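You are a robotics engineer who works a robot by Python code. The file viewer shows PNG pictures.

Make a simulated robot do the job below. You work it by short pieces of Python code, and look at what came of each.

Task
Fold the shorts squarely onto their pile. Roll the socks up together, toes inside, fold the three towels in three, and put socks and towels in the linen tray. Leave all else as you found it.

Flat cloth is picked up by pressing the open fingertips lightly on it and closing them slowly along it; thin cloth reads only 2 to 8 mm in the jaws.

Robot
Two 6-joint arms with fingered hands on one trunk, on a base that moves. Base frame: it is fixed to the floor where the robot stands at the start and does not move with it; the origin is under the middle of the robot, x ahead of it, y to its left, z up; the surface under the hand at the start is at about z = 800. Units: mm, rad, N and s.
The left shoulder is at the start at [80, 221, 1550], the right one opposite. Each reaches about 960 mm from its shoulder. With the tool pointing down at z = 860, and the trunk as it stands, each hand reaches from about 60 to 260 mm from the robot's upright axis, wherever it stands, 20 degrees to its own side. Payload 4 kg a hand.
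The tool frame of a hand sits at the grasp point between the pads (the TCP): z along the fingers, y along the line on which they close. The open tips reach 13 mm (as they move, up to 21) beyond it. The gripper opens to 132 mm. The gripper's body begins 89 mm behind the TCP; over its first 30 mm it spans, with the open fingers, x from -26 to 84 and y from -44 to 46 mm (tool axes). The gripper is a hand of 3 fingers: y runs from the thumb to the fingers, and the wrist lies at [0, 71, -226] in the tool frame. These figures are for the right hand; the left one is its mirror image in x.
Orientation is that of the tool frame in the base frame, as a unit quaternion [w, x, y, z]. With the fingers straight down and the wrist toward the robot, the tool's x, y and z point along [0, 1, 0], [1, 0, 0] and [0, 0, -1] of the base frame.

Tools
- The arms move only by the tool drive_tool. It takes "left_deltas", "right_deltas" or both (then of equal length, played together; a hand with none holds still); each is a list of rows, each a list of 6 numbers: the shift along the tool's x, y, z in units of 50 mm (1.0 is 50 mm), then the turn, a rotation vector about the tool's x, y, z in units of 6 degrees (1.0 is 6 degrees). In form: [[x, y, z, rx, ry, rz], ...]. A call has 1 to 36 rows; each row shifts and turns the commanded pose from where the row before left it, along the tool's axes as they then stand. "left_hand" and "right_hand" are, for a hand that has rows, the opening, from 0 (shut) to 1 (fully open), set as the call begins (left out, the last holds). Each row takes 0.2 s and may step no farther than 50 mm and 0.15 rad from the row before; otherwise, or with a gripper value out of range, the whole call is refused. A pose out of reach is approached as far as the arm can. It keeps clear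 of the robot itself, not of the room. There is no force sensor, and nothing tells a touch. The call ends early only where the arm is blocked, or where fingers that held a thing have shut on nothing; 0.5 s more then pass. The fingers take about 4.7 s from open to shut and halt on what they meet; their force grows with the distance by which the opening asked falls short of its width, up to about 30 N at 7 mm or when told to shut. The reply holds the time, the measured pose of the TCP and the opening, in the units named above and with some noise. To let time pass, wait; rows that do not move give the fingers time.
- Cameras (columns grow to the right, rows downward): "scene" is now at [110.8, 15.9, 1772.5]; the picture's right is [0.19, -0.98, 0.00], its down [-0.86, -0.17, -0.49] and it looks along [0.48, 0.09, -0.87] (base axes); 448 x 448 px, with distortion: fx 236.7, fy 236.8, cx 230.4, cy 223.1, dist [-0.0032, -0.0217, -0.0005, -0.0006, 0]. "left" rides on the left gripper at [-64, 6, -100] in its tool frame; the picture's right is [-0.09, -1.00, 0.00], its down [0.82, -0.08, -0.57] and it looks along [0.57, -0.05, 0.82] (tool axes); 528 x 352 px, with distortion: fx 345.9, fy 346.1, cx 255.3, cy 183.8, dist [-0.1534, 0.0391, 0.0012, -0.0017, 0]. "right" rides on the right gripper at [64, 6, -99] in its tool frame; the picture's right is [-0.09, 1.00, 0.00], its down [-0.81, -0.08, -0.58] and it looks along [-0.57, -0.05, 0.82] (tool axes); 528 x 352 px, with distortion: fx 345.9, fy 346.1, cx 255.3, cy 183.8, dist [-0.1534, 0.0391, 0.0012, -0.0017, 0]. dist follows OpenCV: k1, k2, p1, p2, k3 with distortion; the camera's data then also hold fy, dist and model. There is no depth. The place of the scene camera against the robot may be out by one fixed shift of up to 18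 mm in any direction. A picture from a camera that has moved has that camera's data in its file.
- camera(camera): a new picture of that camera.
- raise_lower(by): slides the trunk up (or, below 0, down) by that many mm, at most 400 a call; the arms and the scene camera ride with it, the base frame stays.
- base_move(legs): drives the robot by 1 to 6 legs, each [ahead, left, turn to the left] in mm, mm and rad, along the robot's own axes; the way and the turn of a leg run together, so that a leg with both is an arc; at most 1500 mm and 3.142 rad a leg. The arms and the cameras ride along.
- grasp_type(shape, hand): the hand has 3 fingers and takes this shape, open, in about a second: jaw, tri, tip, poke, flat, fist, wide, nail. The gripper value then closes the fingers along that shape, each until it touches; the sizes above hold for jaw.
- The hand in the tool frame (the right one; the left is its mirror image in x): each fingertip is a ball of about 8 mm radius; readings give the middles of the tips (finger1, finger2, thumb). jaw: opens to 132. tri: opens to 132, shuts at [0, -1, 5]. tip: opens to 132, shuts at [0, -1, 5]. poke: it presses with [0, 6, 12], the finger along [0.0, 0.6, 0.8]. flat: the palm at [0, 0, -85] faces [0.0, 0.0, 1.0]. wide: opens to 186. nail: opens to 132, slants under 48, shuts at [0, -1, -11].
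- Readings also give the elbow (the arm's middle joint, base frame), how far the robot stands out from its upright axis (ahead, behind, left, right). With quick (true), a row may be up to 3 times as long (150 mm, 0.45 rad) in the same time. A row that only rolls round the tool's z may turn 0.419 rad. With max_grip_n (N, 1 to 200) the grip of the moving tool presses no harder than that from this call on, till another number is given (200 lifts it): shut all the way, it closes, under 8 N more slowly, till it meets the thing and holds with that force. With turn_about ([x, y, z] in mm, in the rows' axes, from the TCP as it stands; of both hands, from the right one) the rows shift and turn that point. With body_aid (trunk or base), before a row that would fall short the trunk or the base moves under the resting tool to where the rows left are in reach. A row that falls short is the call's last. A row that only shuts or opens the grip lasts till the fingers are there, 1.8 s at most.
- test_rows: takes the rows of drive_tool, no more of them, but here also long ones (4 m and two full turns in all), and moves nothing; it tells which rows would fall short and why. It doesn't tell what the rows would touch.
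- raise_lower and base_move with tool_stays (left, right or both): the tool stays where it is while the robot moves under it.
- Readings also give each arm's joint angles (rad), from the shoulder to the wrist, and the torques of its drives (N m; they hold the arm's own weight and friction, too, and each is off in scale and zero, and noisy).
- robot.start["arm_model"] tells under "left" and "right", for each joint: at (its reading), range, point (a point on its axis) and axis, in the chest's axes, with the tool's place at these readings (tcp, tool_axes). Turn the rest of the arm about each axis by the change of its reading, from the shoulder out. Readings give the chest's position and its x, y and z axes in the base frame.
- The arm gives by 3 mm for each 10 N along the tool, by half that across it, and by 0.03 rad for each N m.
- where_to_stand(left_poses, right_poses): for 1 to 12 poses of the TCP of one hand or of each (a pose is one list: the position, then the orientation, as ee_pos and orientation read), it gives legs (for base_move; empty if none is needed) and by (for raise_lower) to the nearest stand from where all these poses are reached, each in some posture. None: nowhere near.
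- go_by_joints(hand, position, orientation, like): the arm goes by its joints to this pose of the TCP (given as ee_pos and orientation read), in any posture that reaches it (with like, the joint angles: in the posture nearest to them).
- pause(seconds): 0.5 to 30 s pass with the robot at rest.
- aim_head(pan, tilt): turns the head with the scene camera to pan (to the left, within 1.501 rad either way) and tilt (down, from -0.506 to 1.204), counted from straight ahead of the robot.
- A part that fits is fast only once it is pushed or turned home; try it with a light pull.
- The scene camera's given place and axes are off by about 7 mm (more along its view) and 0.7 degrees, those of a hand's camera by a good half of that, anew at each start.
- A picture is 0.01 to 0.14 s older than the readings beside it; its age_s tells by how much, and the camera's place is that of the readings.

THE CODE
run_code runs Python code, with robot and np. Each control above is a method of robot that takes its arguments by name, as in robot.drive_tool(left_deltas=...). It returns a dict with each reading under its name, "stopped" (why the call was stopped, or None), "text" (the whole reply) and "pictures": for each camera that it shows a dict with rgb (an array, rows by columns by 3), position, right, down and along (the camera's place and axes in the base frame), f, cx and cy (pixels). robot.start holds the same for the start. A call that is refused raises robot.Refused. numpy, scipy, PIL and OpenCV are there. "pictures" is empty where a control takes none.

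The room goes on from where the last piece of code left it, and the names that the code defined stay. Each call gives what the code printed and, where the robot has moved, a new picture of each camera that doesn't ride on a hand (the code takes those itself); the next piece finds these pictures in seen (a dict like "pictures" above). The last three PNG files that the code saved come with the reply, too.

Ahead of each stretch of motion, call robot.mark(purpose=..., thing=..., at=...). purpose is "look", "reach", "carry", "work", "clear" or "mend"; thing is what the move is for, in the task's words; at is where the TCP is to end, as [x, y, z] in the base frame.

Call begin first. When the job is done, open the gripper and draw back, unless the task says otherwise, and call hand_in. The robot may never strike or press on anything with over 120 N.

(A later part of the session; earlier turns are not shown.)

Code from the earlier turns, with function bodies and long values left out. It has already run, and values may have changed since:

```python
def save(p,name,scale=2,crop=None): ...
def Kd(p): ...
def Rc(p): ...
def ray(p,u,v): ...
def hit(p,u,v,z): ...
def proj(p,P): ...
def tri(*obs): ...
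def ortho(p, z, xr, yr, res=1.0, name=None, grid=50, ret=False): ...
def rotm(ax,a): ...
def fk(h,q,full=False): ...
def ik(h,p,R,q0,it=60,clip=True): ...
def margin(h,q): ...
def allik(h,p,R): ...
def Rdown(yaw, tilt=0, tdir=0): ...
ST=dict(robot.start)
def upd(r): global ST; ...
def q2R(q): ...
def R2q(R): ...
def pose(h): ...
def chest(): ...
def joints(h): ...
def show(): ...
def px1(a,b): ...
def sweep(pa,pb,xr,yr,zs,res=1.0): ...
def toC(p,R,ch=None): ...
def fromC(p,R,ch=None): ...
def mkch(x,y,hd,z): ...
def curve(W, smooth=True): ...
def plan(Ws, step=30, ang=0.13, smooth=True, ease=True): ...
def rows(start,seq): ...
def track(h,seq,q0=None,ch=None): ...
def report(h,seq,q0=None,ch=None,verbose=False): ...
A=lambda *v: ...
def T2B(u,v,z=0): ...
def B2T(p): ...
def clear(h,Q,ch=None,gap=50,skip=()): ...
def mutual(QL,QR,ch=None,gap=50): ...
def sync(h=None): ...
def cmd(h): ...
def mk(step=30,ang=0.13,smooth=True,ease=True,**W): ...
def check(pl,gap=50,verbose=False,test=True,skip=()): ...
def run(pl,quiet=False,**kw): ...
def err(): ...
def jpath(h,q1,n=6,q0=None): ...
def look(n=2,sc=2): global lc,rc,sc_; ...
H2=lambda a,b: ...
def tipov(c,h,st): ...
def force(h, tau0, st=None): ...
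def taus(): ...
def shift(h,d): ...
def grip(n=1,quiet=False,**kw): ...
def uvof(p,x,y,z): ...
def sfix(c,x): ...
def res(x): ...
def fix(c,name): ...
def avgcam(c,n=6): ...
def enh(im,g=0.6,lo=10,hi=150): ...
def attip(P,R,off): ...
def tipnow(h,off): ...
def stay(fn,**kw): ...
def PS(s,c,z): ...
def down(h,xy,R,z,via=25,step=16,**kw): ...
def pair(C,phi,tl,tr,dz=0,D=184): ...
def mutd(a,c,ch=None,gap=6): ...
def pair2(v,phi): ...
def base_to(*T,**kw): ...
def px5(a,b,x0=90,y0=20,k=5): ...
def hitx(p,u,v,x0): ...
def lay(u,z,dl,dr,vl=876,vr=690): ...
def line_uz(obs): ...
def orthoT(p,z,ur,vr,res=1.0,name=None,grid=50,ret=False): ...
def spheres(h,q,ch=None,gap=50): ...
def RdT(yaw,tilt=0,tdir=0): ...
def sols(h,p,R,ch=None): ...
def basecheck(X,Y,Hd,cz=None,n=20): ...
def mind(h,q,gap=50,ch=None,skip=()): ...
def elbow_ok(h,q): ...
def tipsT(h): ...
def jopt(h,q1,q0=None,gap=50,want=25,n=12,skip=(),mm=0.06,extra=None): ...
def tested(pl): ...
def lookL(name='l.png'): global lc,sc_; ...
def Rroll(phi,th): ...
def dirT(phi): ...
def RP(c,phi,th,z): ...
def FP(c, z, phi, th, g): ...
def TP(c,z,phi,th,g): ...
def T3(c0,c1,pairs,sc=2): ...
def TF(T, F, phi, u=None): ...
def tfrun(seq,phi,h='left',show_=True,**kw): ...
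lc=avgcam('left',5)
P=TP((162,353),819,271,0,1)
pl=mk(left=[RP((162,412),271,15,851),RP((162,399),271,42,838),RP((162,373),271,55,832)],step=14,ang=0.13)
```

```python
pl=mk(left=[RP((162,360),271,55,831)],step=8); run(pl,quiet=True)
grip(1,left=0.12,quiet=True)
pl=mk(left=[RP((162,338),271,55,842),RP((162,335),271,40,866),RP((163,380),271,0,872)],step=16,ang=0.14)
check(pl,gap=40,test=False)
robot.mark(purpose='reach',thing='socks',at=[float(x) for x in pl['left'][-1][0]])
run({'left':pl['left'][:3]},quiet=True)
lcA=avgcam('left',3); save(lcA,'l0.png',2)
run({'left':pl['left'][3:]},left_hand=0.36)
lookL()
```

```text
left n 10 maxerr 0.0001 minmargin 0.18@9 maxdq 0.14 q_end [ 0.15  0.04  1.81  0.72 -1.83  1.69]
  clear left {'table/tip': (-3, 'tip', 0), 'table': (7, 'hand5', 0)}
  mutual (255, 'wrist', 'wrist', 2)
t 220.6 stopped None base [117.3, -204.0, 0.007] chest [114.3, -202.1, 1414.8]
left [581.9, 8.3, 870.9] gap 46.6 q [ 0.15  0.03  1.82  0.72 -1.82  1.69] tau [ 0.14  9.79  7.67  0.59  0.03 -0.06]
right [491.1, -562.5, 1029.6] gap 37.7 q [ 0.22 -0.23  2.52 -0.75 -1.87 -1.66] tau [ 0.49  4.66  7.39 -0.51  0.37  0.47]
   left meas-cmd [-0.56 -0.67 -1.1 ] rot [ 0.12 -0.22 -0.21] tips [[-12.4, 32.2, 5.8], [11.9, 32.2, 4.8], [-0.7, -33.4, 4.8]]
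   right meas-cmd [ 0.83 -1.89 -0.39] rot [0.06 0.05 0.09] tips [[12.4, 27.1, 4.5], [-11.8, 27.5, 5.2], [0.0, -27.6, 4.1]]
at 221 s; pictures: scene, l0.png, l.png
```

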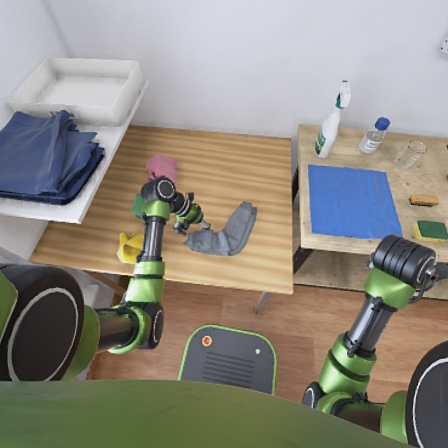

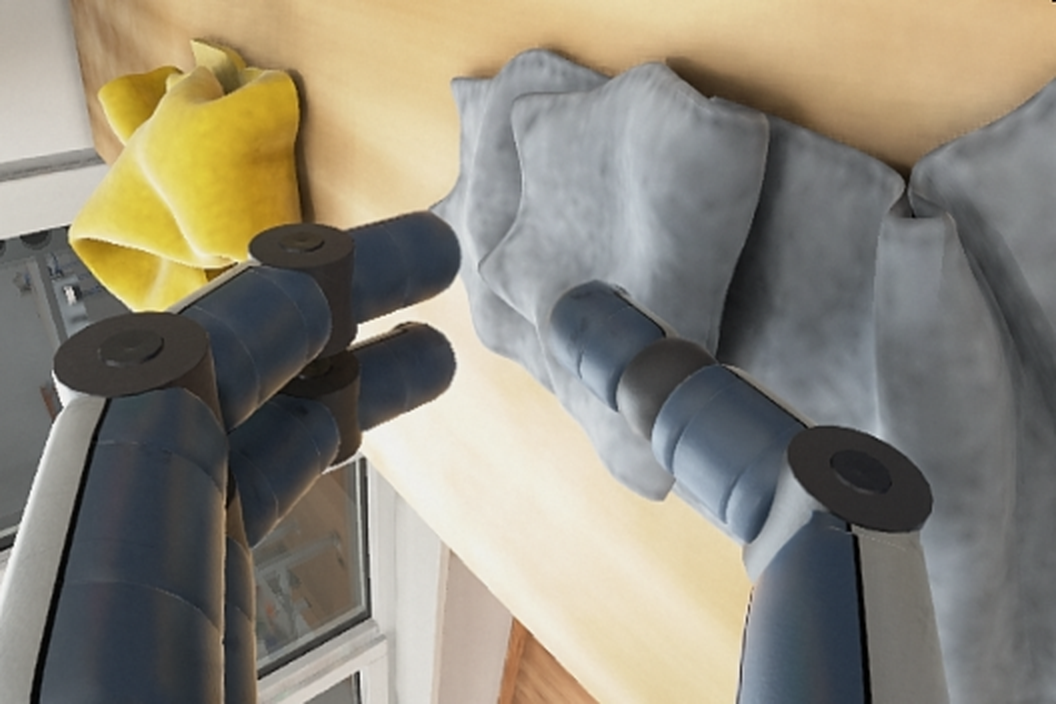

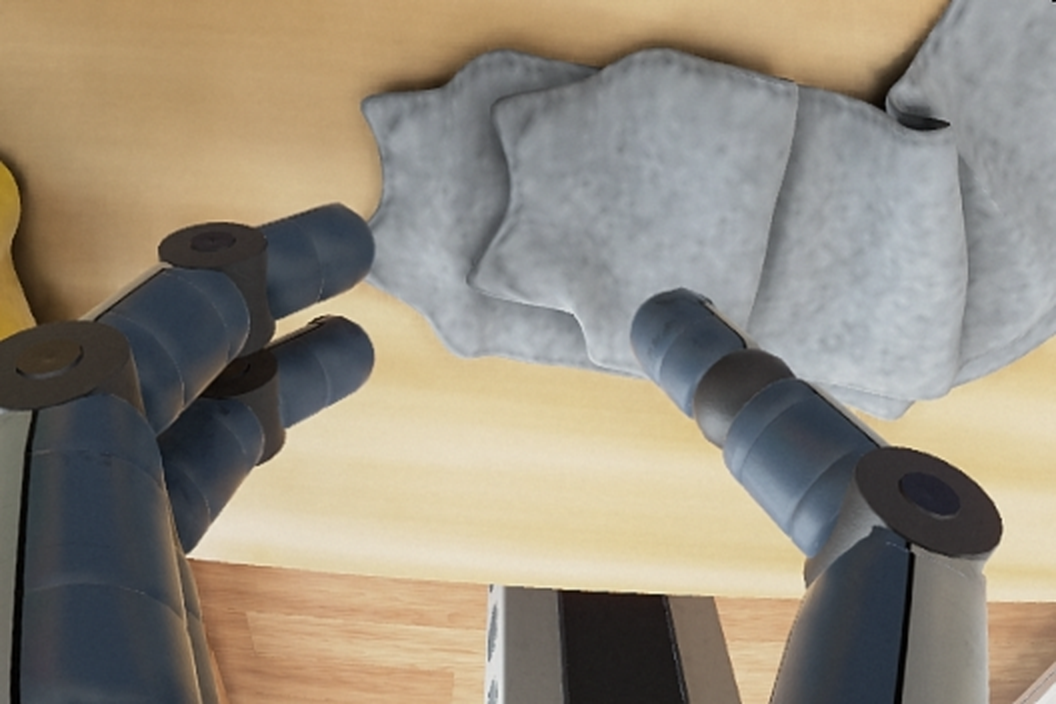

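```python
orthoT(lc,806,(90,260),(220,440),0.2,'o.png',20)
T3(lcA,lc,{'lowA':((453,79),(362,101)),'upA':((515,97),(493,105)),'upB':((479,266),(469,283)),'pleat':((767,115),(797,85)),'heelpleat':((945,215),(948,126))})
```

```text
lowA [182.4 413.9 804.2] [0.4, 0.4]
upA [185.7 382.6 809.7] [0.5, 0.5]
upB [141.3 384.7 814.3] [0.7, 0.7]
pleat [200.9 315.8 816.3] [0.9, 0.9]
heelpleat [199.6 282.3 826.1] [0.7, 0.7]
at 221 s; pictures: o.png
```

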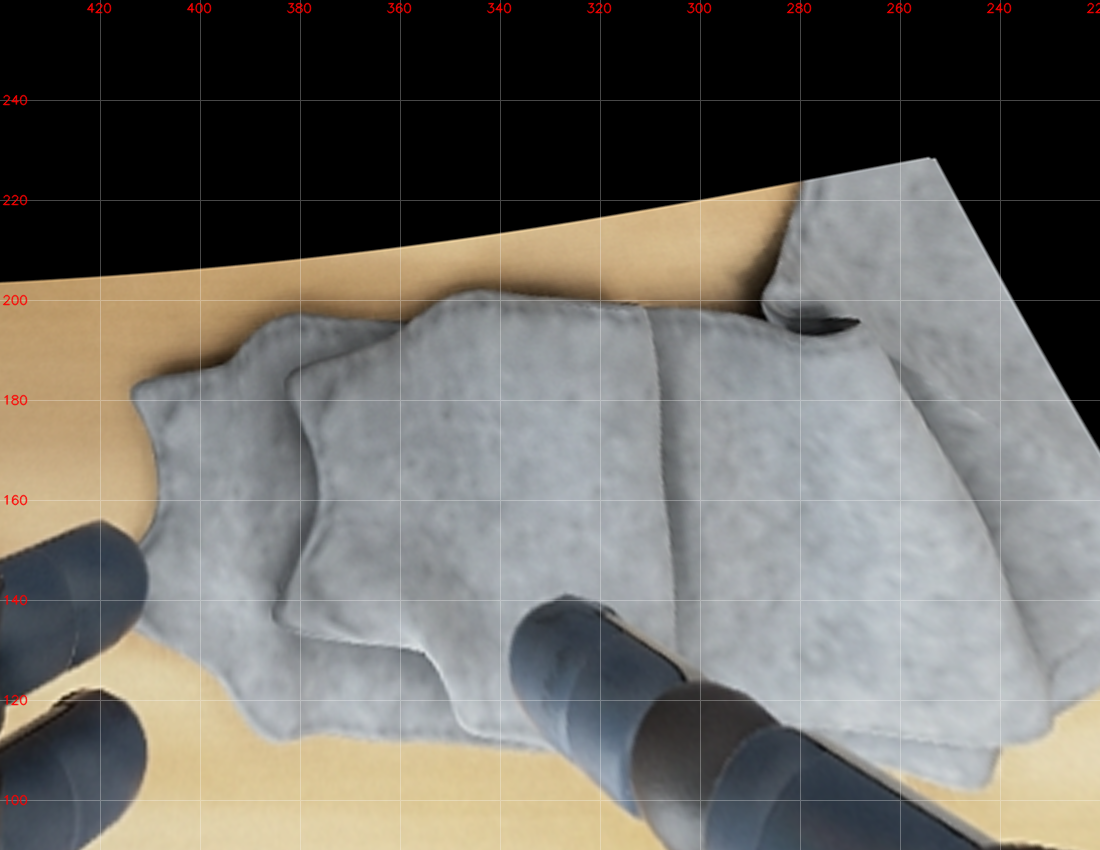

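```python
def feas(h,p,R,ch=None,gap=30):
    S=sols(h,p,R,ch)
    if not S: return None
    q,m=max(S,key=lambda s:s[1]); return m,round(mind(h,q,gap,ch)),np.round(q,2)
def RF(phi,th): # fingers in front (toward phi), th>0: wrist toward phi
    return RdT(phi,th,phi+180) if th>=0 else RdT(phi,-th,phi)
cz=ST['chest position']
for z0 in(1415,1500,1585):
  ch=mkch(cz[0],cz[1],0.4,z0)
  print('chest',z0)
  for (u,v) in[(200,380),(300,330),(380,300)]:
    for phi in(110,135,155):
        o=[]
        for th in(0,20,40,55,70):
            f=feas('left',T2B(u,v,1215),RF(phi,th),ch); o.append('-' if f is None else f'{th}:{f[0]}/{f[1]}')
        print((u,v),phi,o)
print('low')
ch=mkch(cz[0],cz[1],0.4,1415)
for (u,v) in[(290,90),(250,140),(200,200),(200,280),(300,200),(350,150)]:
    for phi in(77,95,115,135,150):
        o=[]
        for th in(-35,-20,0,30,55,62):
            f=feas('left',T2B(u,v,835),RF(phi,th),ch); o.append('-' if f is None else f'{th}:{f[0]}/{f[1]}')
        print((u,v),phi,o)
```

```text
chest 1415
(200, 380) 110 ['-', '20:0.0/70', '40:0.26/37', '55:0.42/14', '70:0.51/-36']
(200, 380) 135 ['-', '20:0.11/93', '40:0.11/81', '55:0.14/45', '70:0.22/16']
(200, 380) 155 ['-', '-', '-', '-', '70:0.05/84']
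(300, 330) 110 ['-', '20:0.14/88', '40:0.39/71', '55:0.55/45', '70:0.66/13']
(300, 330) 135 ['-', '20:0.22/108', '40:0.33/99', '55:0.38/82', '70:0.44/61']
(300, 330) 155 ['0:0.02/148', '20:0.02/132', '40:0.08/138', '55:0.22/135', '70:0.28/121']
(380, 300) 110 ['0:0.06/160', '20:0.26/112', '40:0.48/81', '55:0.63/61', '70:0.72/44']
(380, 300) 135 ['0:0.17/163', '20:0.29/123', '40:0.39/108', '55:0.59/107', '70:0.68/92']
(380, 300) 155 ['0:0.04/172', '20:0.04/144', '40:0.1/141', '55:0.23/147', '70:0.51/145']
chest 1500
(200, 380) 110 ['-', '20:0.08/99', '40:0.28/59', '55:0.39/17', '70:0.44/-35']
(200, 380) 135 ['-', '20:0.21/126', '40:0.2/98', '55:0.27/45', '70:0.39/21']
(200, 380) 155 ['0:0.05/143', '20:0.11/155', '40:0.06/139', '55:0.11/107', '70:0.24/91']
(300, 330) 110 ['0:0.02/142', '20:0.23/110', '40:0.43/87', '55:0.54/44', '70:0.6/15']
(300, 330) 135 ['0:0.16/146', '20:0.36/131', '40:0.46/120', '55:0.5/83', '70:0.6/66']
(300, 330) 155 ['0:0.06/155', '20:0.09/152', '40:0.22/158', '55:0.35/136', '70:0.45/128']
(380, 300) 110 ['0:0.18/166', '20:0.35/130', '40:0.53/104', '55:0.63/63', '70:0.66/46']
(380, 300) 135 ['0:0.32/171', '20:0.4/136', '40:0.57/130', '55:0.74/110', '70:0.83/98']
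(380, 300) 155 ['0:0.07/181', '20:0.09/153', '40:0.2/160', '55:0.46/155', '70:0.67/148']
chest 1585
(200, 380) 110 ['0:0.02/162', '20:0.19/127', '40:0.31/75', '55:0.35/15', '70:0.35/-34']
(200, 380) 135 ['0:0.2/177', '20:0.32/160', '40:0.36/96', '55:0.46/47', '70:0.61/27']
(200, 380) 155 ['0:0.15/190', '20:0.22/173', '40:0.22/138', '55:0.31/112', '70:0.47/98']
(300, 330) 110 ['0:0.18/172', '20:0.34/141', '40:0.48/99', '55:0.53/44', '70:0.52/17']
(300, 330) 135 ['0:0.34/178', '20:0.5/164', '40:0.6/129', '55:0.67/85', '70:0.81/68']
(300, 330) 155 ['0:0.1/184', '20:0.17/191', '40:0.4/172', '55:0.53/139', '70:0.66/129']
(380, 300) 110 ['0:0.32/187', '20:0.46/155', '40:0.58/108', '55:0.62/66', '70:0.58/44']
(380, 300) 135 ['0:0.43/189', '20:0.53/171', '40:0.78/150', '55:0.91/113', '70:0.94/95']
(380, 300) 155 ['0:0.1/196', '20:0.16/184', '40:0.36/182', '55:0.75/167', '70:0.77/156']
low
(290, 90) 77 ['-', '-20:0.59/12', '0:0.67/20', '30:0.42/9', '-', '-']
(290, 90) 95 ['-', '-20:0.56/12', '0:0.83/20', '30:0.85/9', '55:0.3/3', '-']
(290, 90) 115 ['-', '-20:0.5/12', '0:0.64/20', '30:1.17/9', '55:0.9/3', '62:0.72/2']
(290, 90) 135 ['-', '-20:0.11/12', '0:0.18/20', '30:0.71/9', '55:0.47/3', '62:0.27/2']
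(290, 90) 150 ['-', '-', '-', '30:0.04/9', '-', '-']
(250, 140) 77 ['-35:0.55/8', '-20:0.53/12', '0:0.53/20', '30:0.48/9', '-', '-']
(250, 140) 95 ['-35:0.63/8', '-20:0.63/12', '0:0.7/20', '30:0.75/9', '55:0.58/3', '62:0.48/2']
(250, 140) 115 ['-35:0.42/8', '-20:0.49/12', '0:0.64/20', '30:1.12/9', '55:0.98/3', '62:0.82/2']
(250, 140) 135 ['-35:0.1/8', '-20:0.13/12', '0:0.22/20', '30:0.76/9', '55:0.61/3', '62:0.4/2']
(250, 140) 150 ['-', '-', '-', '-', '-', '-']
(200, 200) 77 ['-35:0.39/8', '-20:0.4/12', '0:0.41/20', '30:0.35/9', '55:0.19/3', '62:0.11/2']
(200, 200) 95 ['-35:0.45/8', '-20:0.5/12', '0:0.59/20', '30:0.63/9', '55:0.47/3', '62:0.39/2']
(200, 200) 115 ['-35:0.45/8', '-20:0.52/12', '0:0.68/20', '30:0.96/9', '55:0.86/3', '62:0.76/2']
(200, 200) 135 ['-35:0.14/8', '-20:0.18/12', '0:0.28/20', '30:0.85/9', '55:0.76/3', '62:0.56/2']
(200, 200) 150 ['-', '-', '-', '30:0.13/9', '-', '-']
(200, 280) 77 ['-35:0.34/8', '-20:0.32/12', '0:0.29/20', '30:0.19/9', '55:0.04/-17', '-']
(200, 280) 95 ['-35:0.38/8', '-20:0.42/12', '0:0.48/20', '30:0.45/9', '55:0.29/-19', '62:0.22/-27']
(200, 280) 115 ['-35:0.43/8', '-20:0.52/12', '0:0.68/20', '30:0.79/9', '55:0.63/2', '62:0.55/-10']
(200, 280) 135 ['-35:0.27/8', '-20:0.33/12', '0:0.47/20', '30:0.82/9', '55:0.93/3', '62:0.79/2']
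(200, 280) 150 ['-35:0.05/8', '-20:0.07/12', '0:0.15/20', '30:0.72/9', '55:0.57/3', '62:0.38/2']
(300, 200) 77 ['-35:0.56/8', '-20:0.52/12', '0:0.49/20', '30:0.42/9', '-', '-']
(300, 200) 95 ['-35:0.63/8', '-20:0.63/12', '0:0.66/20', '30:0.65/9', '55:0.3/3', '-']
(300, 200) 115 ['-35:0.33/8', '-20:0.64/12', '0:0.8/20', '30:0.99/9', '55:0.83/3', '62:0.73/2']
(300, 200) 135 ['-', '-20:0.28/12', '0:0.4/20', '30:0.99/9', '55:0.8/3', '62:0.6/2']
(300, 200) 150 ['-', '-20:0.0/12', '0:0.05/20', '30:0.42/9', '55:0.27/3', '62:0.1/2']
(350, 150) 77 ['-', '-', '0:0.3/20', '-', '-', '-']
(350, 150) 95 ['-', '-', '0:0.65/20', '30:0.55/9', '-', '-']
(350, 150) 115 ['-', '-', '0:0.82/20', '30:0.97/9', '55:0.61/3', '-']
(350, 150) 135 ['-', '-', '0:0.38/20', '30:1.0/9', '55:0.65/3', '62:0.46/2']
(350, 150) 150 ['-', '-', '0:0.0/20', '30:0.31/9', '55:0.06/3', '-']
at 221 s; pictures: none, as the robot has not moved
```

```python
R0=Rroll(271,-3); c=T2B(160,352,0)
robot.mark(purpose='reach',thing='socks',at=[float(c[0]),float(c[1]),816.])
dz=down('left',c,R0,815.5,via=22,left_hand=0.235); print(tipsT('left'))
lc=avgcam('left',3); save(lc,'l0.png',2)
```

```text
left at [581.5 -19.7 818. ] dz 2.5
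[[171.2 374.8 812.5]
 [147.1 374.2 812. ]
 [160.7 328.5 816.1]]
at 222 s; pictures: scene, l0.png
```

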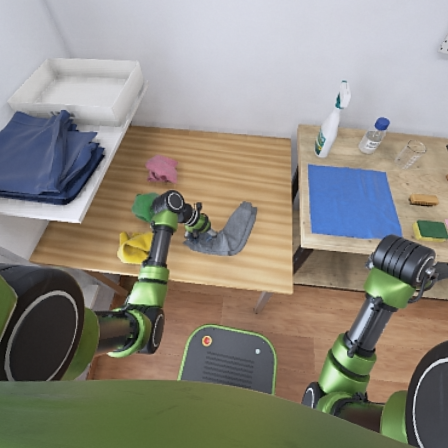

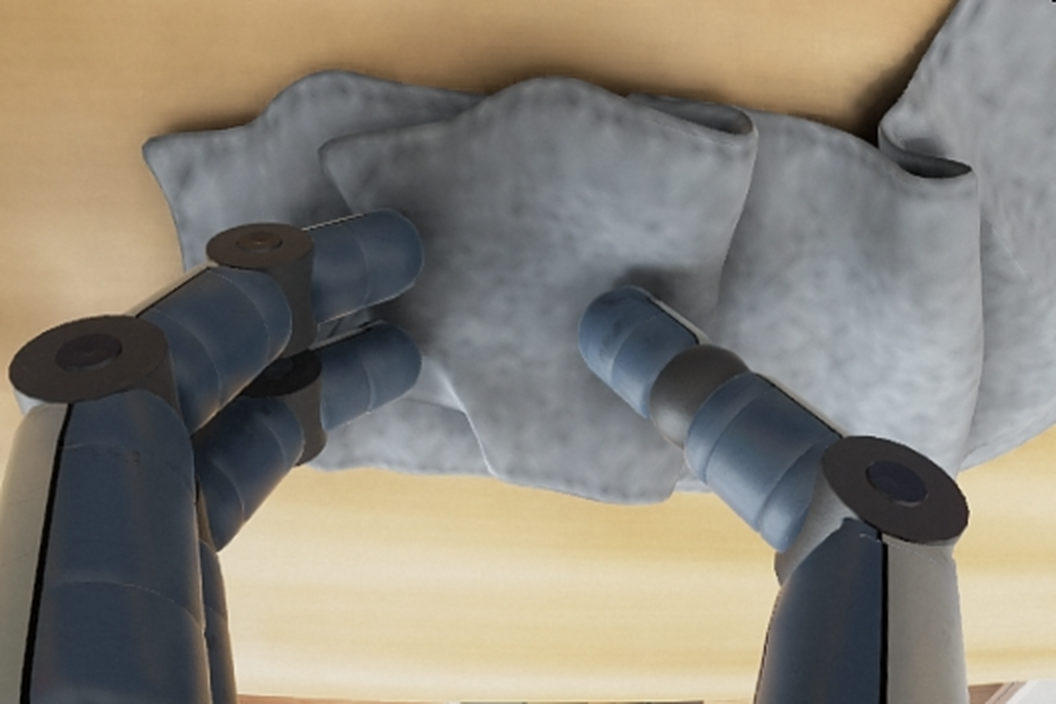

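```python
grip(2,left=0.0)
lc=avgcam('left',3); save(lc,'l0.png',2)
def FPp(c,phi,th,z): return (T2B(c[0],c[1],z),RF(phi,th))
pl=mk(left=[FPp((165,345),92,0,880),FPp((215,315),102,8,1040),FPp((300,310),115,20,1230)],step=32)
check(pl,gap=10)
```

```text
t 224.9 stopped None base [117.4, -204.0, 0.007] chest [113.9, -202.3, 1414.7]
left [581.9, -19.6, 815.7] gap 5.8 q [ 0.11  0.01  1.67  0.75 -1.66  1.62] tau [-0.88  6.34  6.42  0.23 -0.01  0.06]
right [491.0, -562.6, 1029.7] gap 37.7 q [ 0.22 -0.23  2.52 -0.75 -1.87 -1.66] tau [ 0.83  4.56  7.48 -0.43  0.43  0.47]
   left meas-cmd [-0.04 -0.61  0.91] rot [ 0.39 -0.37 -0.09] tips [[-12.1, -1.7, 4.2], [12.7, -1.1, 3.1], [0.0, -14.6, 0.6]]
   right meas-cmd [ 0.98 -1.91 -0.23] rot [0.05 0.07 0.09] tips [[12.4, 27.1, 4.5], [-11.8, 27.5, 5.2], [0.0, -27.6, 4.1]]
left n 15 maxerr 0.0000 minmargin 0.12@8 maxdq 0.09 q_end [ 0.12  0.66  1.94  0.98 -1.84  2.63]
  clear left {'table/tip': (15, 'tip', 0), 'table': (59, 'hand3', 0)}
  mutual (309, 'elbow', 'elbow', 1)
  test: every row is in reach
left fingertips at the last pose, as now bent (base frame): [[734.0, -52.0, 1227.0], [712.0, -62.0, 1228.0], [729.0, -67.0, 1234.0]]
at 225 s; pictures: scene, l0.png
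```

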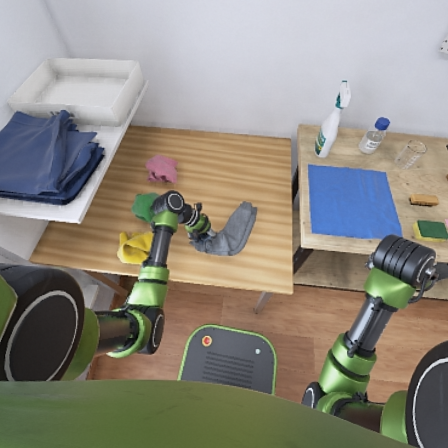

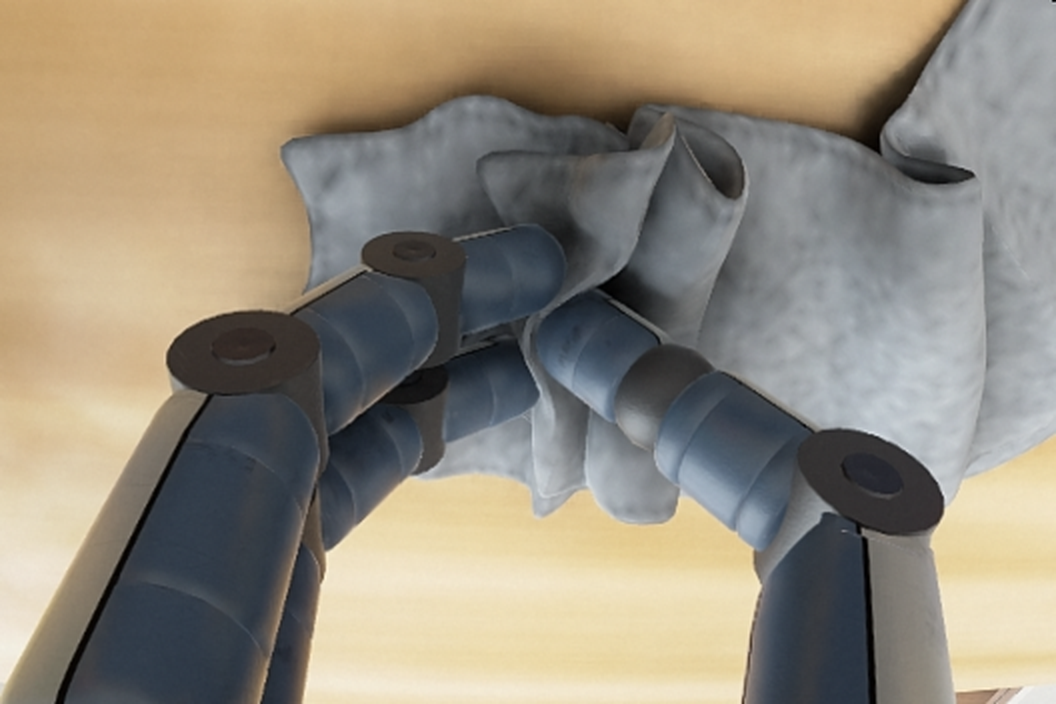

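```python
robot.mark(purpose='work',thing='socks',at=[float(x) for x in pl['left'][-1][0]])
PL=pl['left']; run({'left':PL[:5]})
lookL()
```

```text
t 226.5 stopped None base [117.3, -204.0, 0.007] chest [114.6, -202.4, 1414.8]
left [605.5, -42.6, 952.5] gap 5.4 q [ 0.05  0.1   1.96  0.79 -1.83  2.  ] tau [ 0.24 10.91  8.02  0.59  0.37  0.04]
right [491.1, -562.7, 1029.6] gap 37.7 q [ 0.22 -0.23  2.52 -0.75 -1.87 -1.66] tau [ 1.14  4.72  7.43 -0.4   0.33  0.47]
   left meas-cmd [-1.29 -1.47 -0.36] rot [ 0.34 -0.2  -0.05] tips [[-12.5, -2.6, 4.2], [12.7, -1.1, 3.1], [0.0, -14.6, 0.6]]
   right meas-cmd [ 0.57 -1.91 -0.24] rot [0.05 0.04 0.09] tips [[12.4, 27.1, 4.5], [-11.8, 27.5, 5.2], [0.0, -27.6, 4.1]]
at 227 s; pictures: scene, l.png
```

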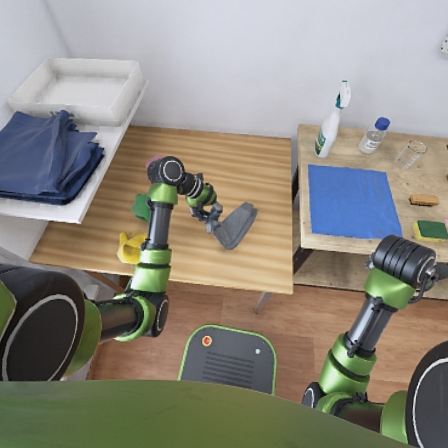

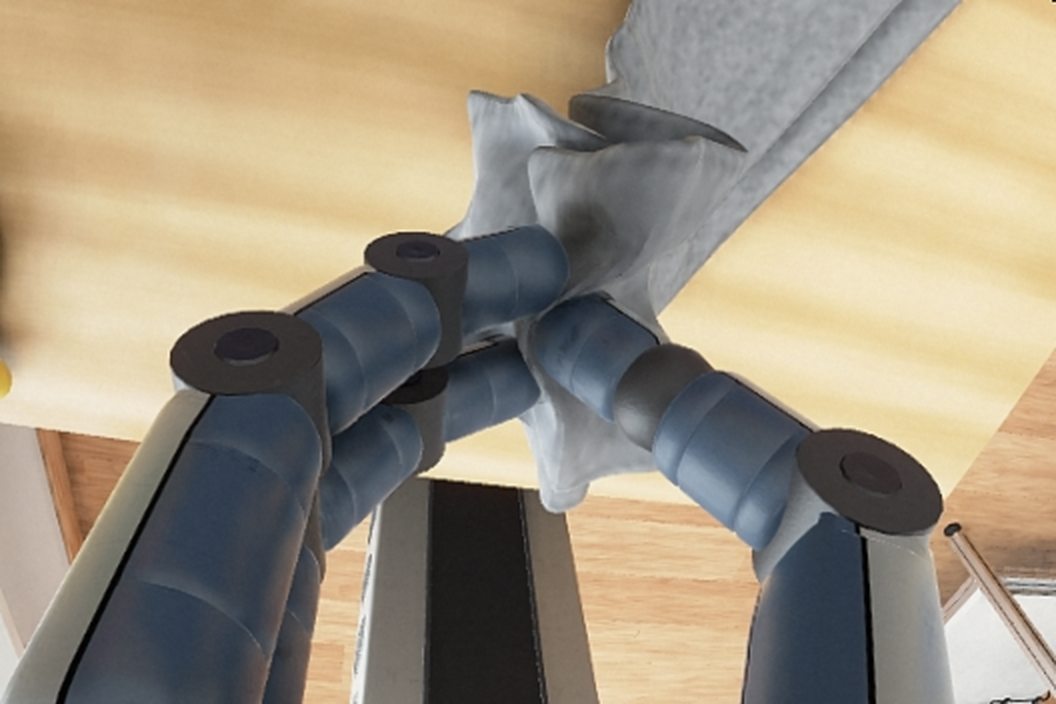

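```python
run({'left':PL[5:]})
look(); save(sc_,'s.png',5,(140,130,300,290))
```

```text
t 229.2 stopped None base [117.3, -204.0, 0.007] chest [115.4, -202.3, 1414.8]
left [722.4, -55.0, 1229.7] gap 5.4 q [ 0.1   0.66  1.97  0.98 -1.85  2.64] tau [-0.35 19.08  5.33  0.29  0.89 -0.05]
right [491.1, -562.6, 1029.6] gap 37.7 q [ 0.22 -0.24  2.52 -0.75 -1.87 -1.66] tau [ 1.18  5.05  7.08 -0.41  0.43  0.54]
   left meas-cmd [-1.4 -3.2 -0.3] rot [ 0.53 -0.07  0.03] tips [[-12.5, -2.6, 4.2], [12.7, -1.1, 3.1], [0.1, -13.8, 1.3]]
   right meas-cmd [-0.03 -1.87 -0.09] rot [0.06 0.01 0.09] tips [[12.4, 27.1, 4.5], [-11.8, 27.5, 5.2], [0.0, -27.6, 4.1]]
at 231 s; pictures: scene, hands.png, s.png
```

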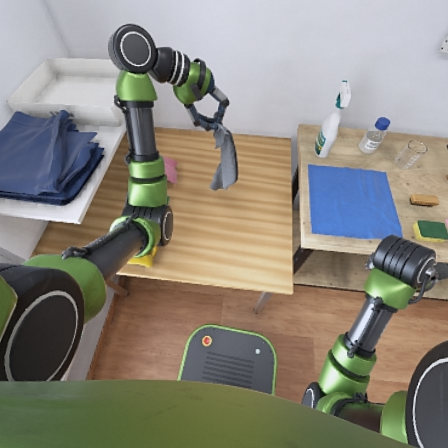

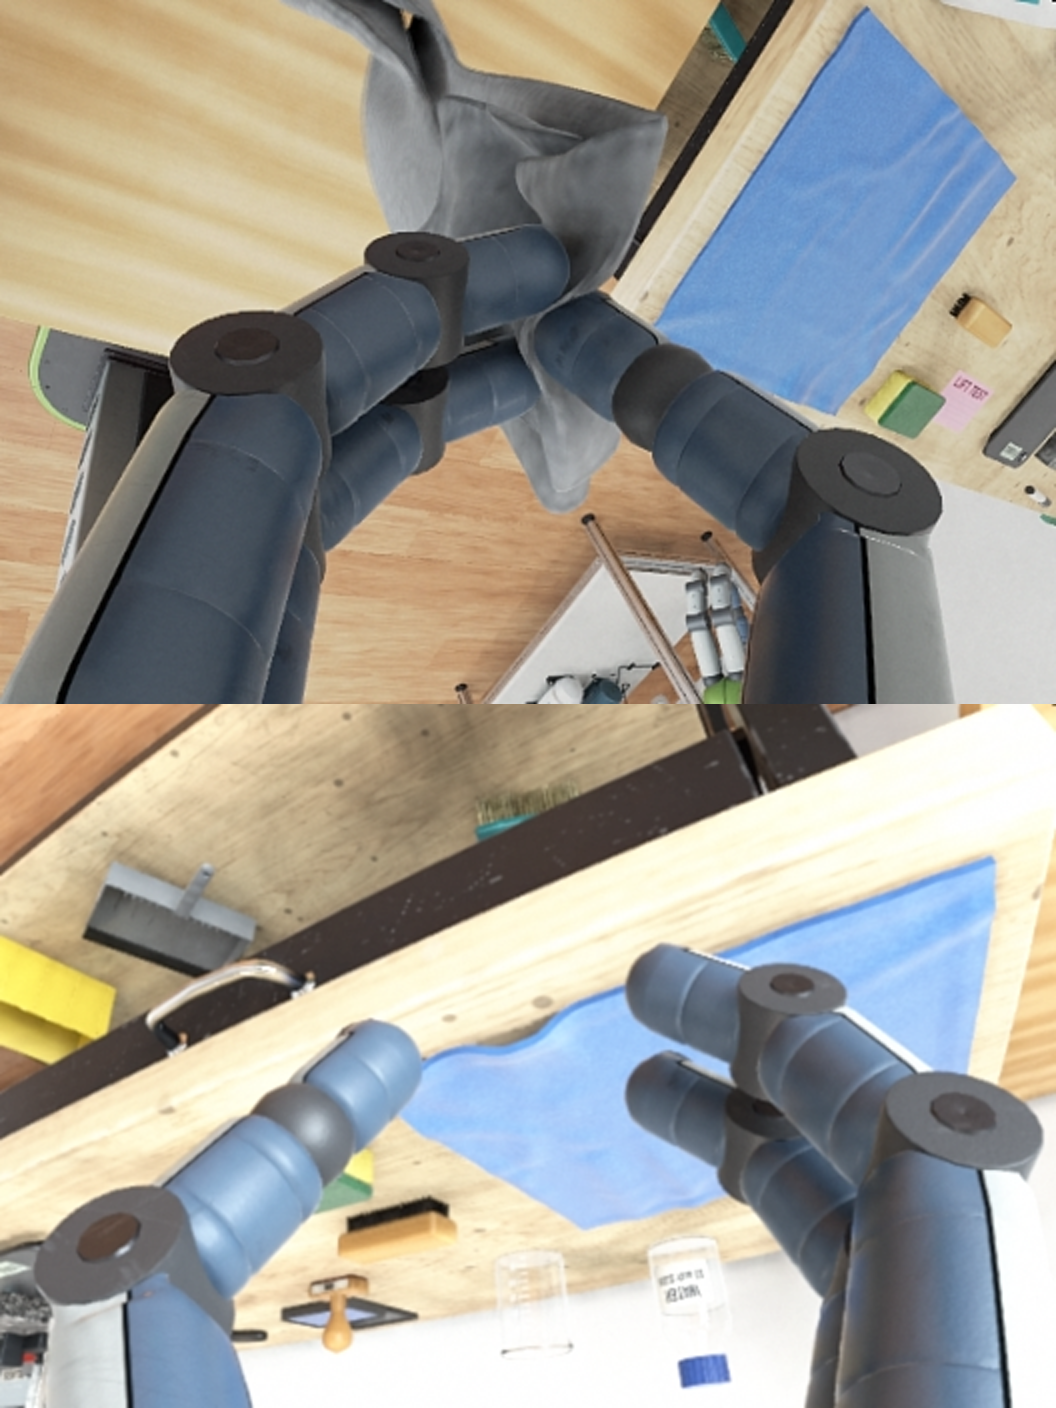

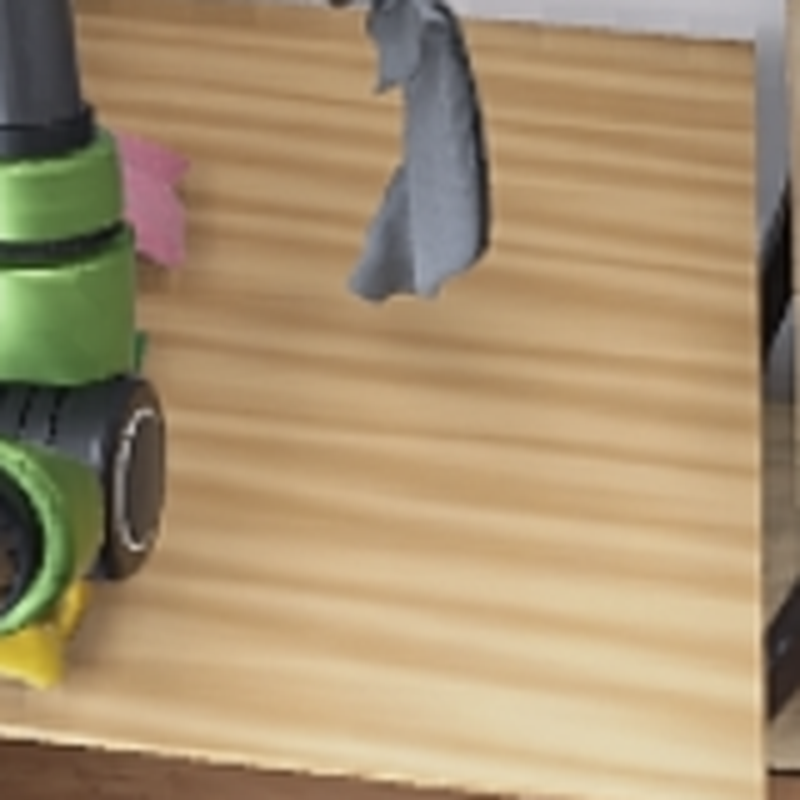

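```python
for n,px in {'cuffL':(140+350/5,130+285/5),'cuffB':(140+375/5,130+300/5),'cuffM':(140+435/5,130+295/5),'right':(140+490/5,130+240/5),'kink':(140+405/5,130+165/5),'toe':(140+380/5,130+90/5)}.items():
    print(n,[B2T(hit(sc_,px[0],px[1],z)).round(0).tolist() for z in(830,870,910,1000,1050,1170)])
for n,px in {'leg':(300,2),'leg2':(425,2),'heelL':(365,120),'in':(440,95)}.items():
    print(n,[B2T(hit(lc,px[0]/2,px[1]/2,z)).round(0).tolist() for z in(830,870,910,1000,1050)])
save(lc,'l.png',5,(130,0,350,150)); save(sc_,'s.png',9,(185,105,265,205))
```

```text
cuffL [[402.0, 357.0, 830.0], [372.0, 349.0, 870.0], [341.0, 341.0, 910.0], [273.0, 324.0, 1000.0], [236.0, 314.0, 1050.0], [145.0, 290.0, 1170.0]]
cuffB [[389.0, 333.0, 830.0], [359.0, 327.0, 870.0], [330.0, 320.0, 910.0], [263.0, 305.0, 1000.0], [226.0, 297.0, 1050.0], [137.0, 277.0, 1170.0]]
cuffM [[400.0, 284.0, 830.0], [370.0, 280.0, 870.0], [340.0, 275.0, 910.0], [272.0, 266.0, 1000.0], [234.0, 261.0, 1050.0], [144.0, 248.0, 1170.0]]
right [[466.0, 244.0, 830.0], [432.0, 241.0, 870.0], [399.0, 239.0, 910.0], [324.0, 234.0, 1000.0], [282.0, 231.0, 1050.0], [182.0, 225.0, 1170.0]]
kink [[543.0, 329.0, 830.0], [505.0, 323.0, 870.0], [468.0, 316.0, 910.0], [384.0, 302.0, 1000.0], [338.0, 294.0, 1050.0], [226.0, 274.0, 1170.0]]
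toe [[633.0, 366.0, 830.0], [592.0, 358.0, 870.0], [550.0, 349.0, 910.0], [456.0, 331.0, 1000.0], [404.0, 320.0, 1050.0], [279.0, 296.0, 1170.0]]
leg [[302.0, 306.0, 830.0], [305.0, 311.0, 870.0], [308.0, 316.0, 910.0], [315.0, 327.0, 1000.0], [319.0, 333.0, 1050.0]]
leg2 [[339.0, 232.0, 830.0], [339.0, 243.0, 870.0], [339.0, 254.0, 910.0], [339.0, 278.0, 1000.0], [339.0, 292.0, 1050.0]]
heelL [[248.0, 235.0, 830.0], [256.0, 246.0, 870.0], [263.0, 257.0, 910.0], [280.0, 280.0, 1000.0], [289.0, 294.0, 1050.0]]
in [[287.0, 194.0, 830.0], [291.0, 207.0, 870.0], [295.0, 221.0, 910.0], [305.0, 253.0, 1000.0], [310.0, 270.0, 1050.0]]
at 231 s; pictures: l.png, s.png
```

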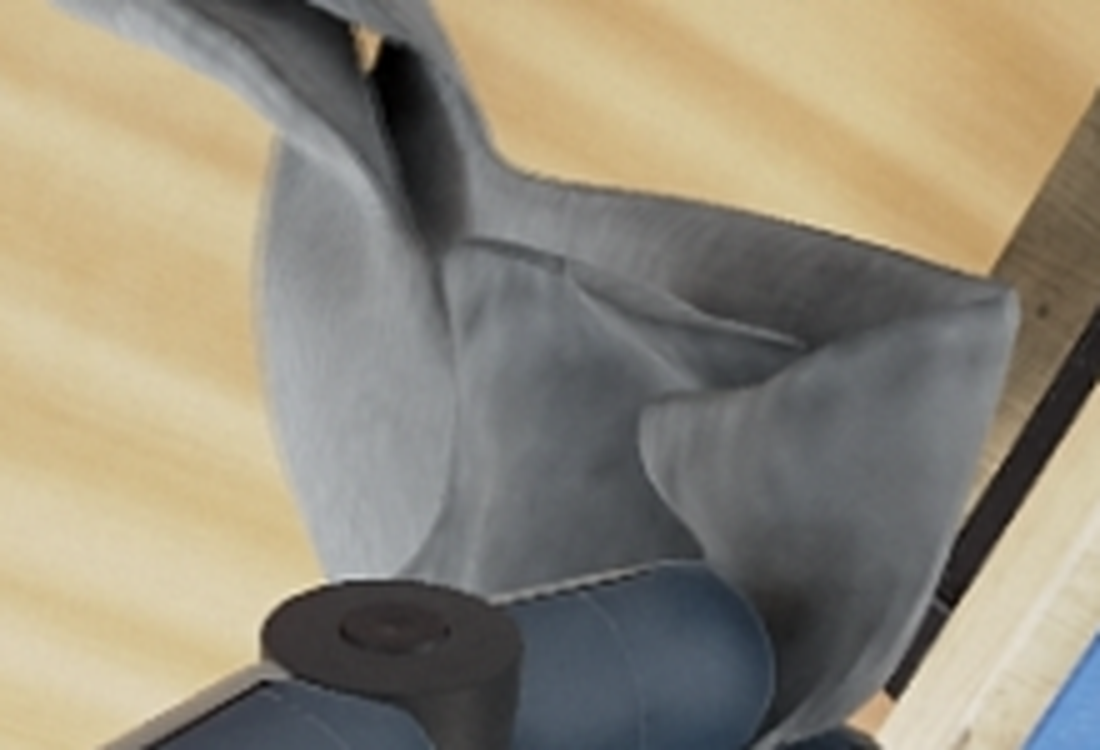

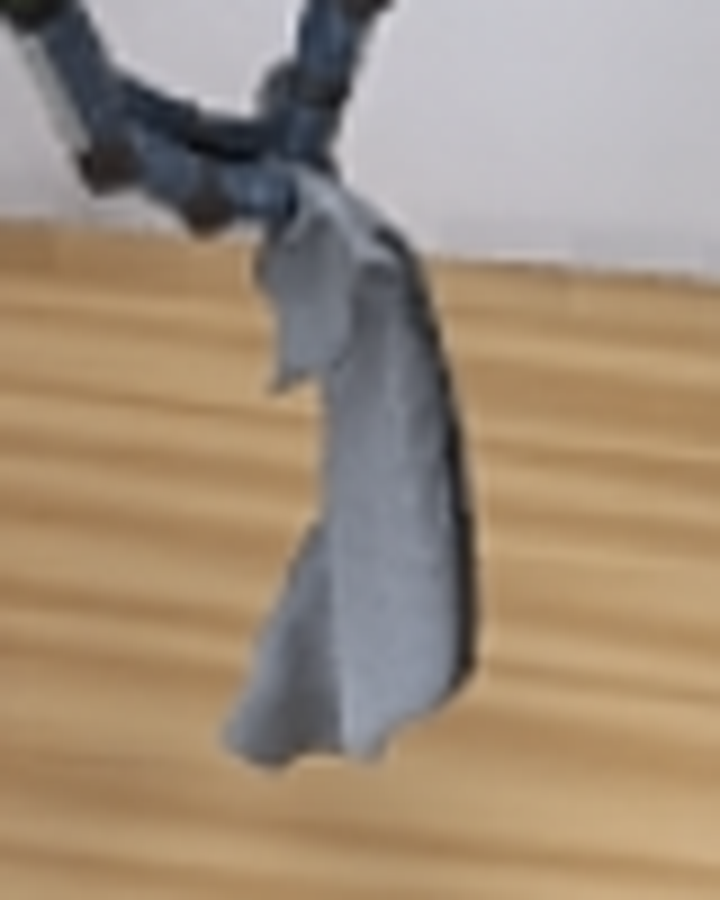

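```python
W=[FPp((165,402),115,28,1228),FPp((185,358),115,28,1178),FPp((218,283),115,27,1135),FPp((258,185),115,26,1030),FPp((296,90),116,25,930),FPp((308,62),118,28,885)]
pl=mk(left=W,step=30); print(len(pl['left'])); check(pl,gap=10)
```

```text
24
left n 24 maxerr 0.0000 minmargin 0.07@4 maxdq 0.11 q_end [-0.36  0.33  1.29  0.95 -0.78  2.08]
  clear left {'other/tip': (44, 'tip', 23), 'shelf': (46, 'fore', 5), 'other': (53, 'hand5', 23), 'pile': (54, 'fore', 5)}
  mutual (283, 'wrist', 'wrist', 21)
  test: every row is in reach
left fingertips at the last pose, as now bent (base frame): [[760.0, -297.0, 881.0], [738.0, -308.0, 881.0], [754.0, -310.0, 889.0]]
at 231 s; pictures: scene
```

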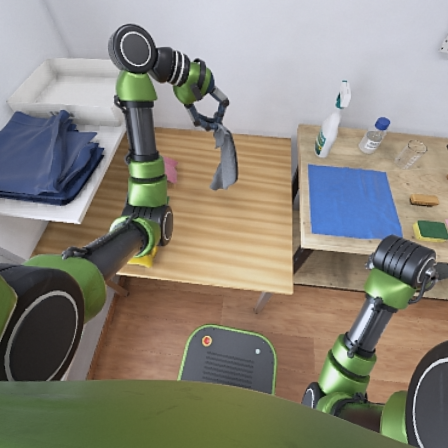

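```python
W=[FPp((165,402),115,28,1228),FPp((185,358),115,28,1178),FPp((218,283),115,27,1135),FPp((258,185),115,26,1030),FPp((288,112),116,25,950)]
pl=mk(left=W,step=28)
robot.mark(purpose='work',thing='socks',at=[float(x) for x in pl['left'][-1][0]])
run(pl)
lookL(); orthoT(sc_,805,(0,500),(0,600),0.6,'o.png',50)
```

```text
t 236.5 stopped None base [117.3, -204.0, 0.007] chest [114.8, -202.9, 1414.8]
left [723.5, -250.9, 948.8] gap 5.4 q [-0.29  0.25  1.61  0.81 -1.04  2.26] tau [ 0.16 14.13  8.89  0.64  0.53 -0.04]
right [491.1, -563.0, 1029.3] gap 37.7 q [ 0.22 -0.23  2.52 -0.75 -1.87 -1.66] tau [ 0.78  5.39  7.47 -0.43  0.36  0.54]
   left meas-cmd [-1.44 -0.74 -1.2 ] rot [ 0.24 -0.35 -0.04] tips [[-12.5, -2.6, 4.2], [12.7, -1.1, 3.1], [0.1, -13.8, 1.3]]
   right meas-cmd [ 0.47 -1.82 -0.34] rot [0.14 0.01 0.12] tips [[12.4, 27.1, 4.5], [-11.8, 27.5, 5.2], [0.0, -27.6, 4.1]]
at 237 s; pictures: scene, l.png, o.png
```

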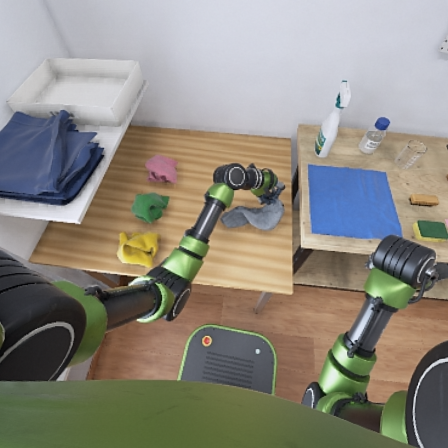

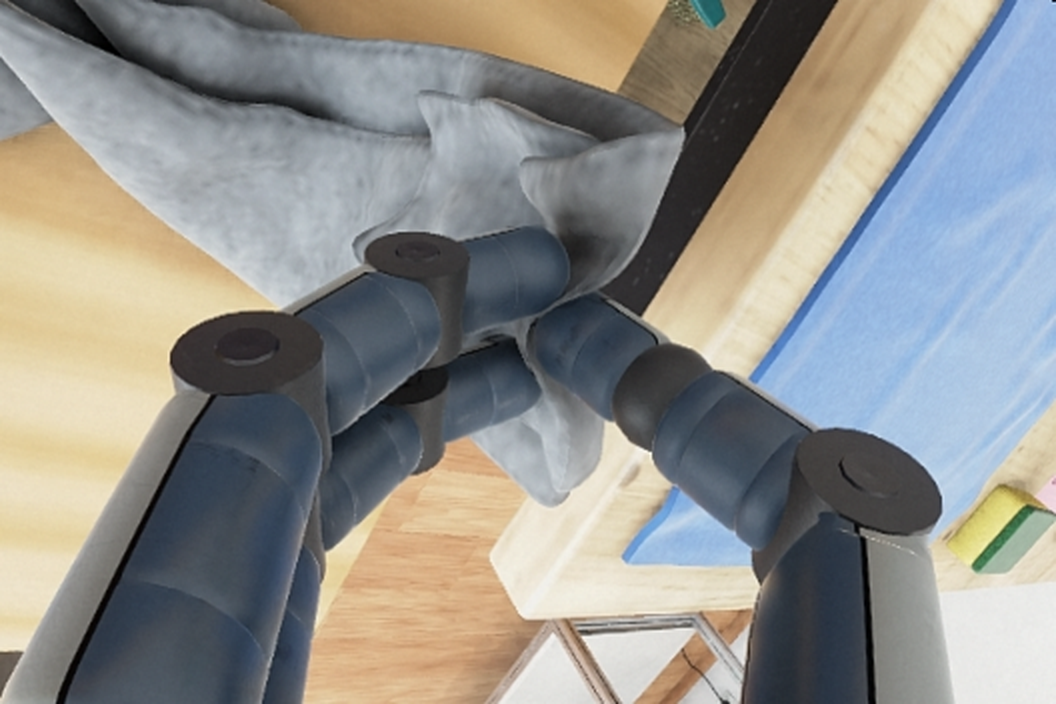

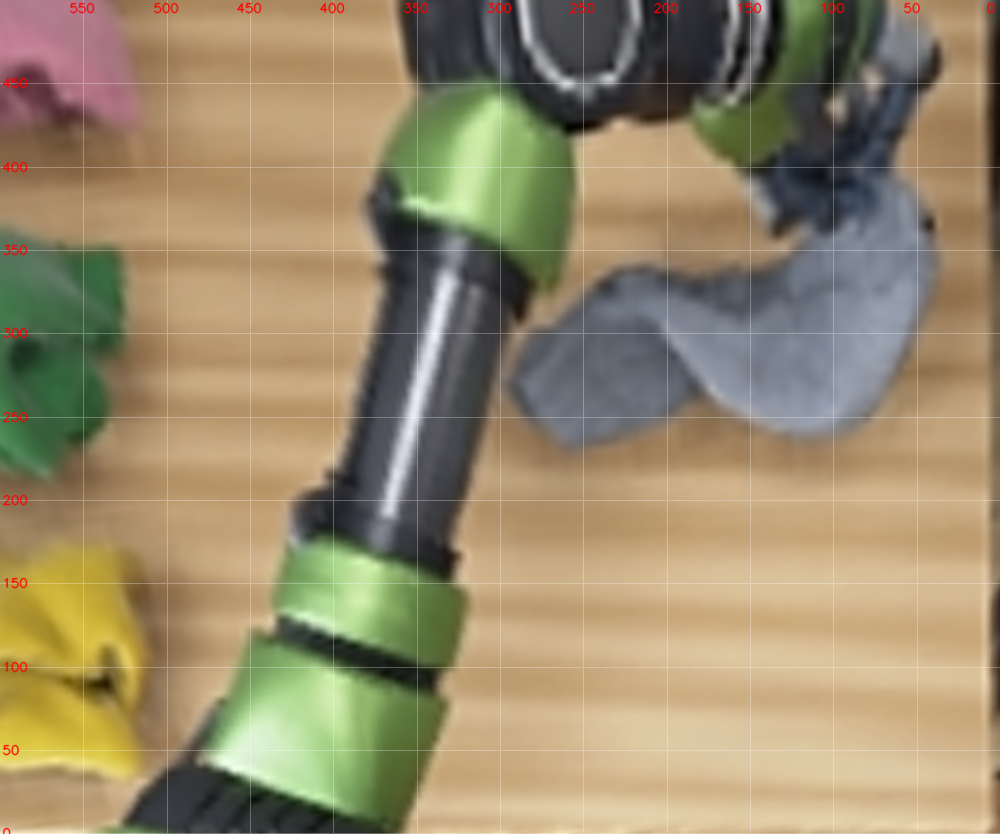

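```python
W=[FPp((262,215),114,25,1075),FPp((215,335),110,27,1180),FPp((160,412),108,30,1192)]
pl=mk(left=W,step=30); check(pl,gap=10)
```

```text
left n 16 maxerr 0.0000 minmargin 0.07@15 maxdq 0.09 q_end [ 0.52  0.35  2.26  1.51 -1.94  2.57]
  clear left {'shelf': (34, 'fore', 15), 'pile': (37, 'fore', 15)}
  mutual (295, 'wrist', 'wrist', 0)
  test: every row is in reach
left fingertips at the last pose, as now bent (base frame): [[588.0, 39.0, 1190.0], [565.0, 32.0, 1190.0], [580.0, 27.0, 1198.0]]
at 237 s; pictures: scene
```

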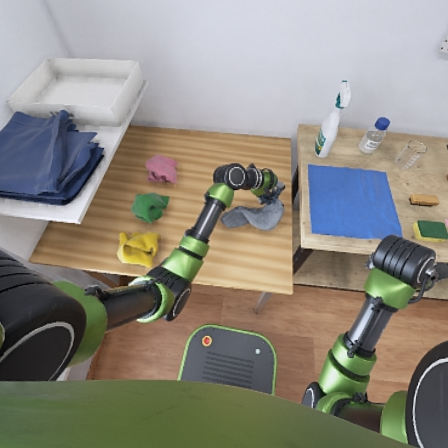

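```python
robot.mark(purpose='mend',thing='socks',at=[float(x) for x in pl['left'][-1][0]])
run(pl)
lookL(); u,v=proj(sc_,pose('left')[0]); u,v=int(u),int(v); save(sc_,'s.png',8,(u-45,v-25,u+55,v+100)); print(u,v)
```

```text
t 240.7 stopped None base [117.3, -204.0, 0.007] chest [114.6, -201.7, 1414.8]
left [575.7, 39.5, 1192.5] gap 5.4 q [ 0.51  0.35  2.28  1.5  -1.94  2.58] tau [-0.7  12.24  4.87  0.4   0.93 -0.06]
right [491.1, -562.1, 1029.7] gap 37.7 q [ 0.22 -0.23  2.52 -0.75 -1.87 -1.66] tau [ 0.66  4.68  7.88 -0.51  0.35  0.52]
   left meas-cmd [-1.64 -1.2   0.5 ] rot [ 0.51 -0.12  0.11] tips [[-12.5, -2.6, 4.2], [12.7, -1.1, 3.1], [0.1, -13.8, 1.3]]
   right meas-cmd [ 0.57 -1.81 -0.32] rot [0.08 0.04 0.09] tips [[12.4, 27.1, 4.5], [-11.8, 27.5, 5.2], [0.0, -27.6, 4.1]]
Traceback (most recent call last):
  File "code101", line 3, in <module>
    lookL(); u,v=proj(sc_,pose('left')[0]); u,v=int(u),int(v); save(sc_,'s.png',8,(u-45,v-25,u+55,v+100)); print(u,v)
             ^^^
ValueError: not enough values to unpack (expected 2, got 1)
at 245 s; pictures: scene, l.png
```

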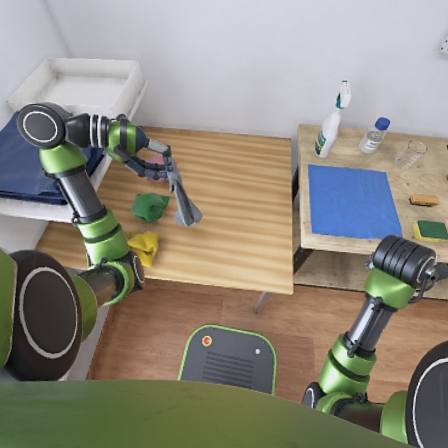

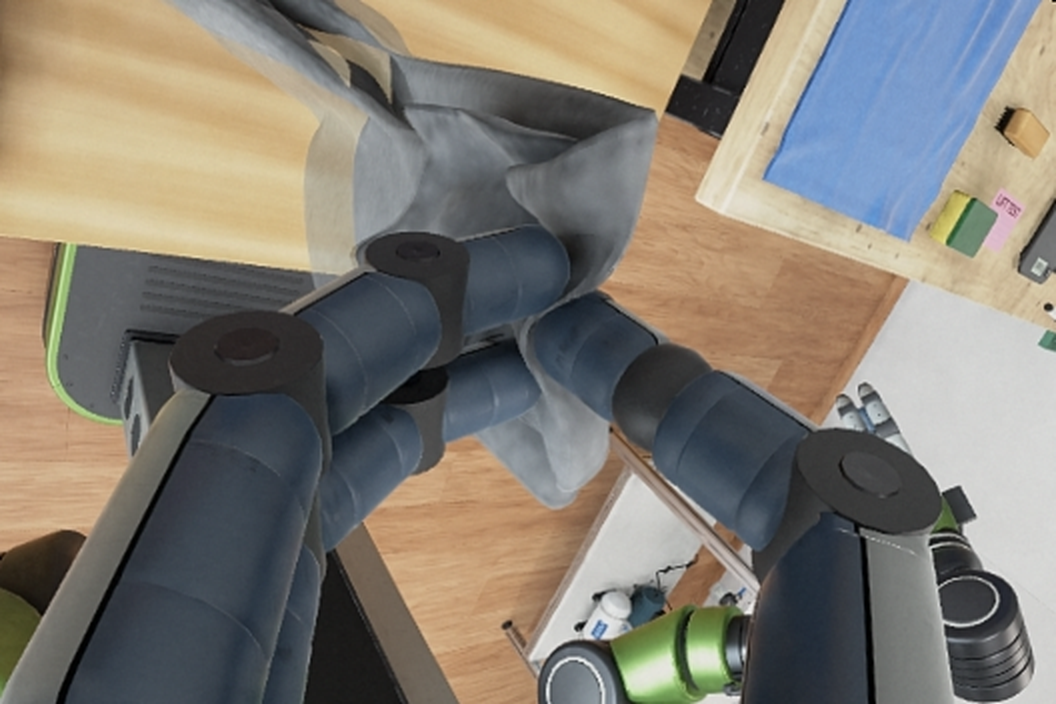

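```python
lookL(); save(sc_,'s.png',9,(140,135,230,245))
print(B2T(sc_['position']))
```

```text
[-208.8   199.43 1636.47]
at 245 s; pictures: l.png, s.png
```

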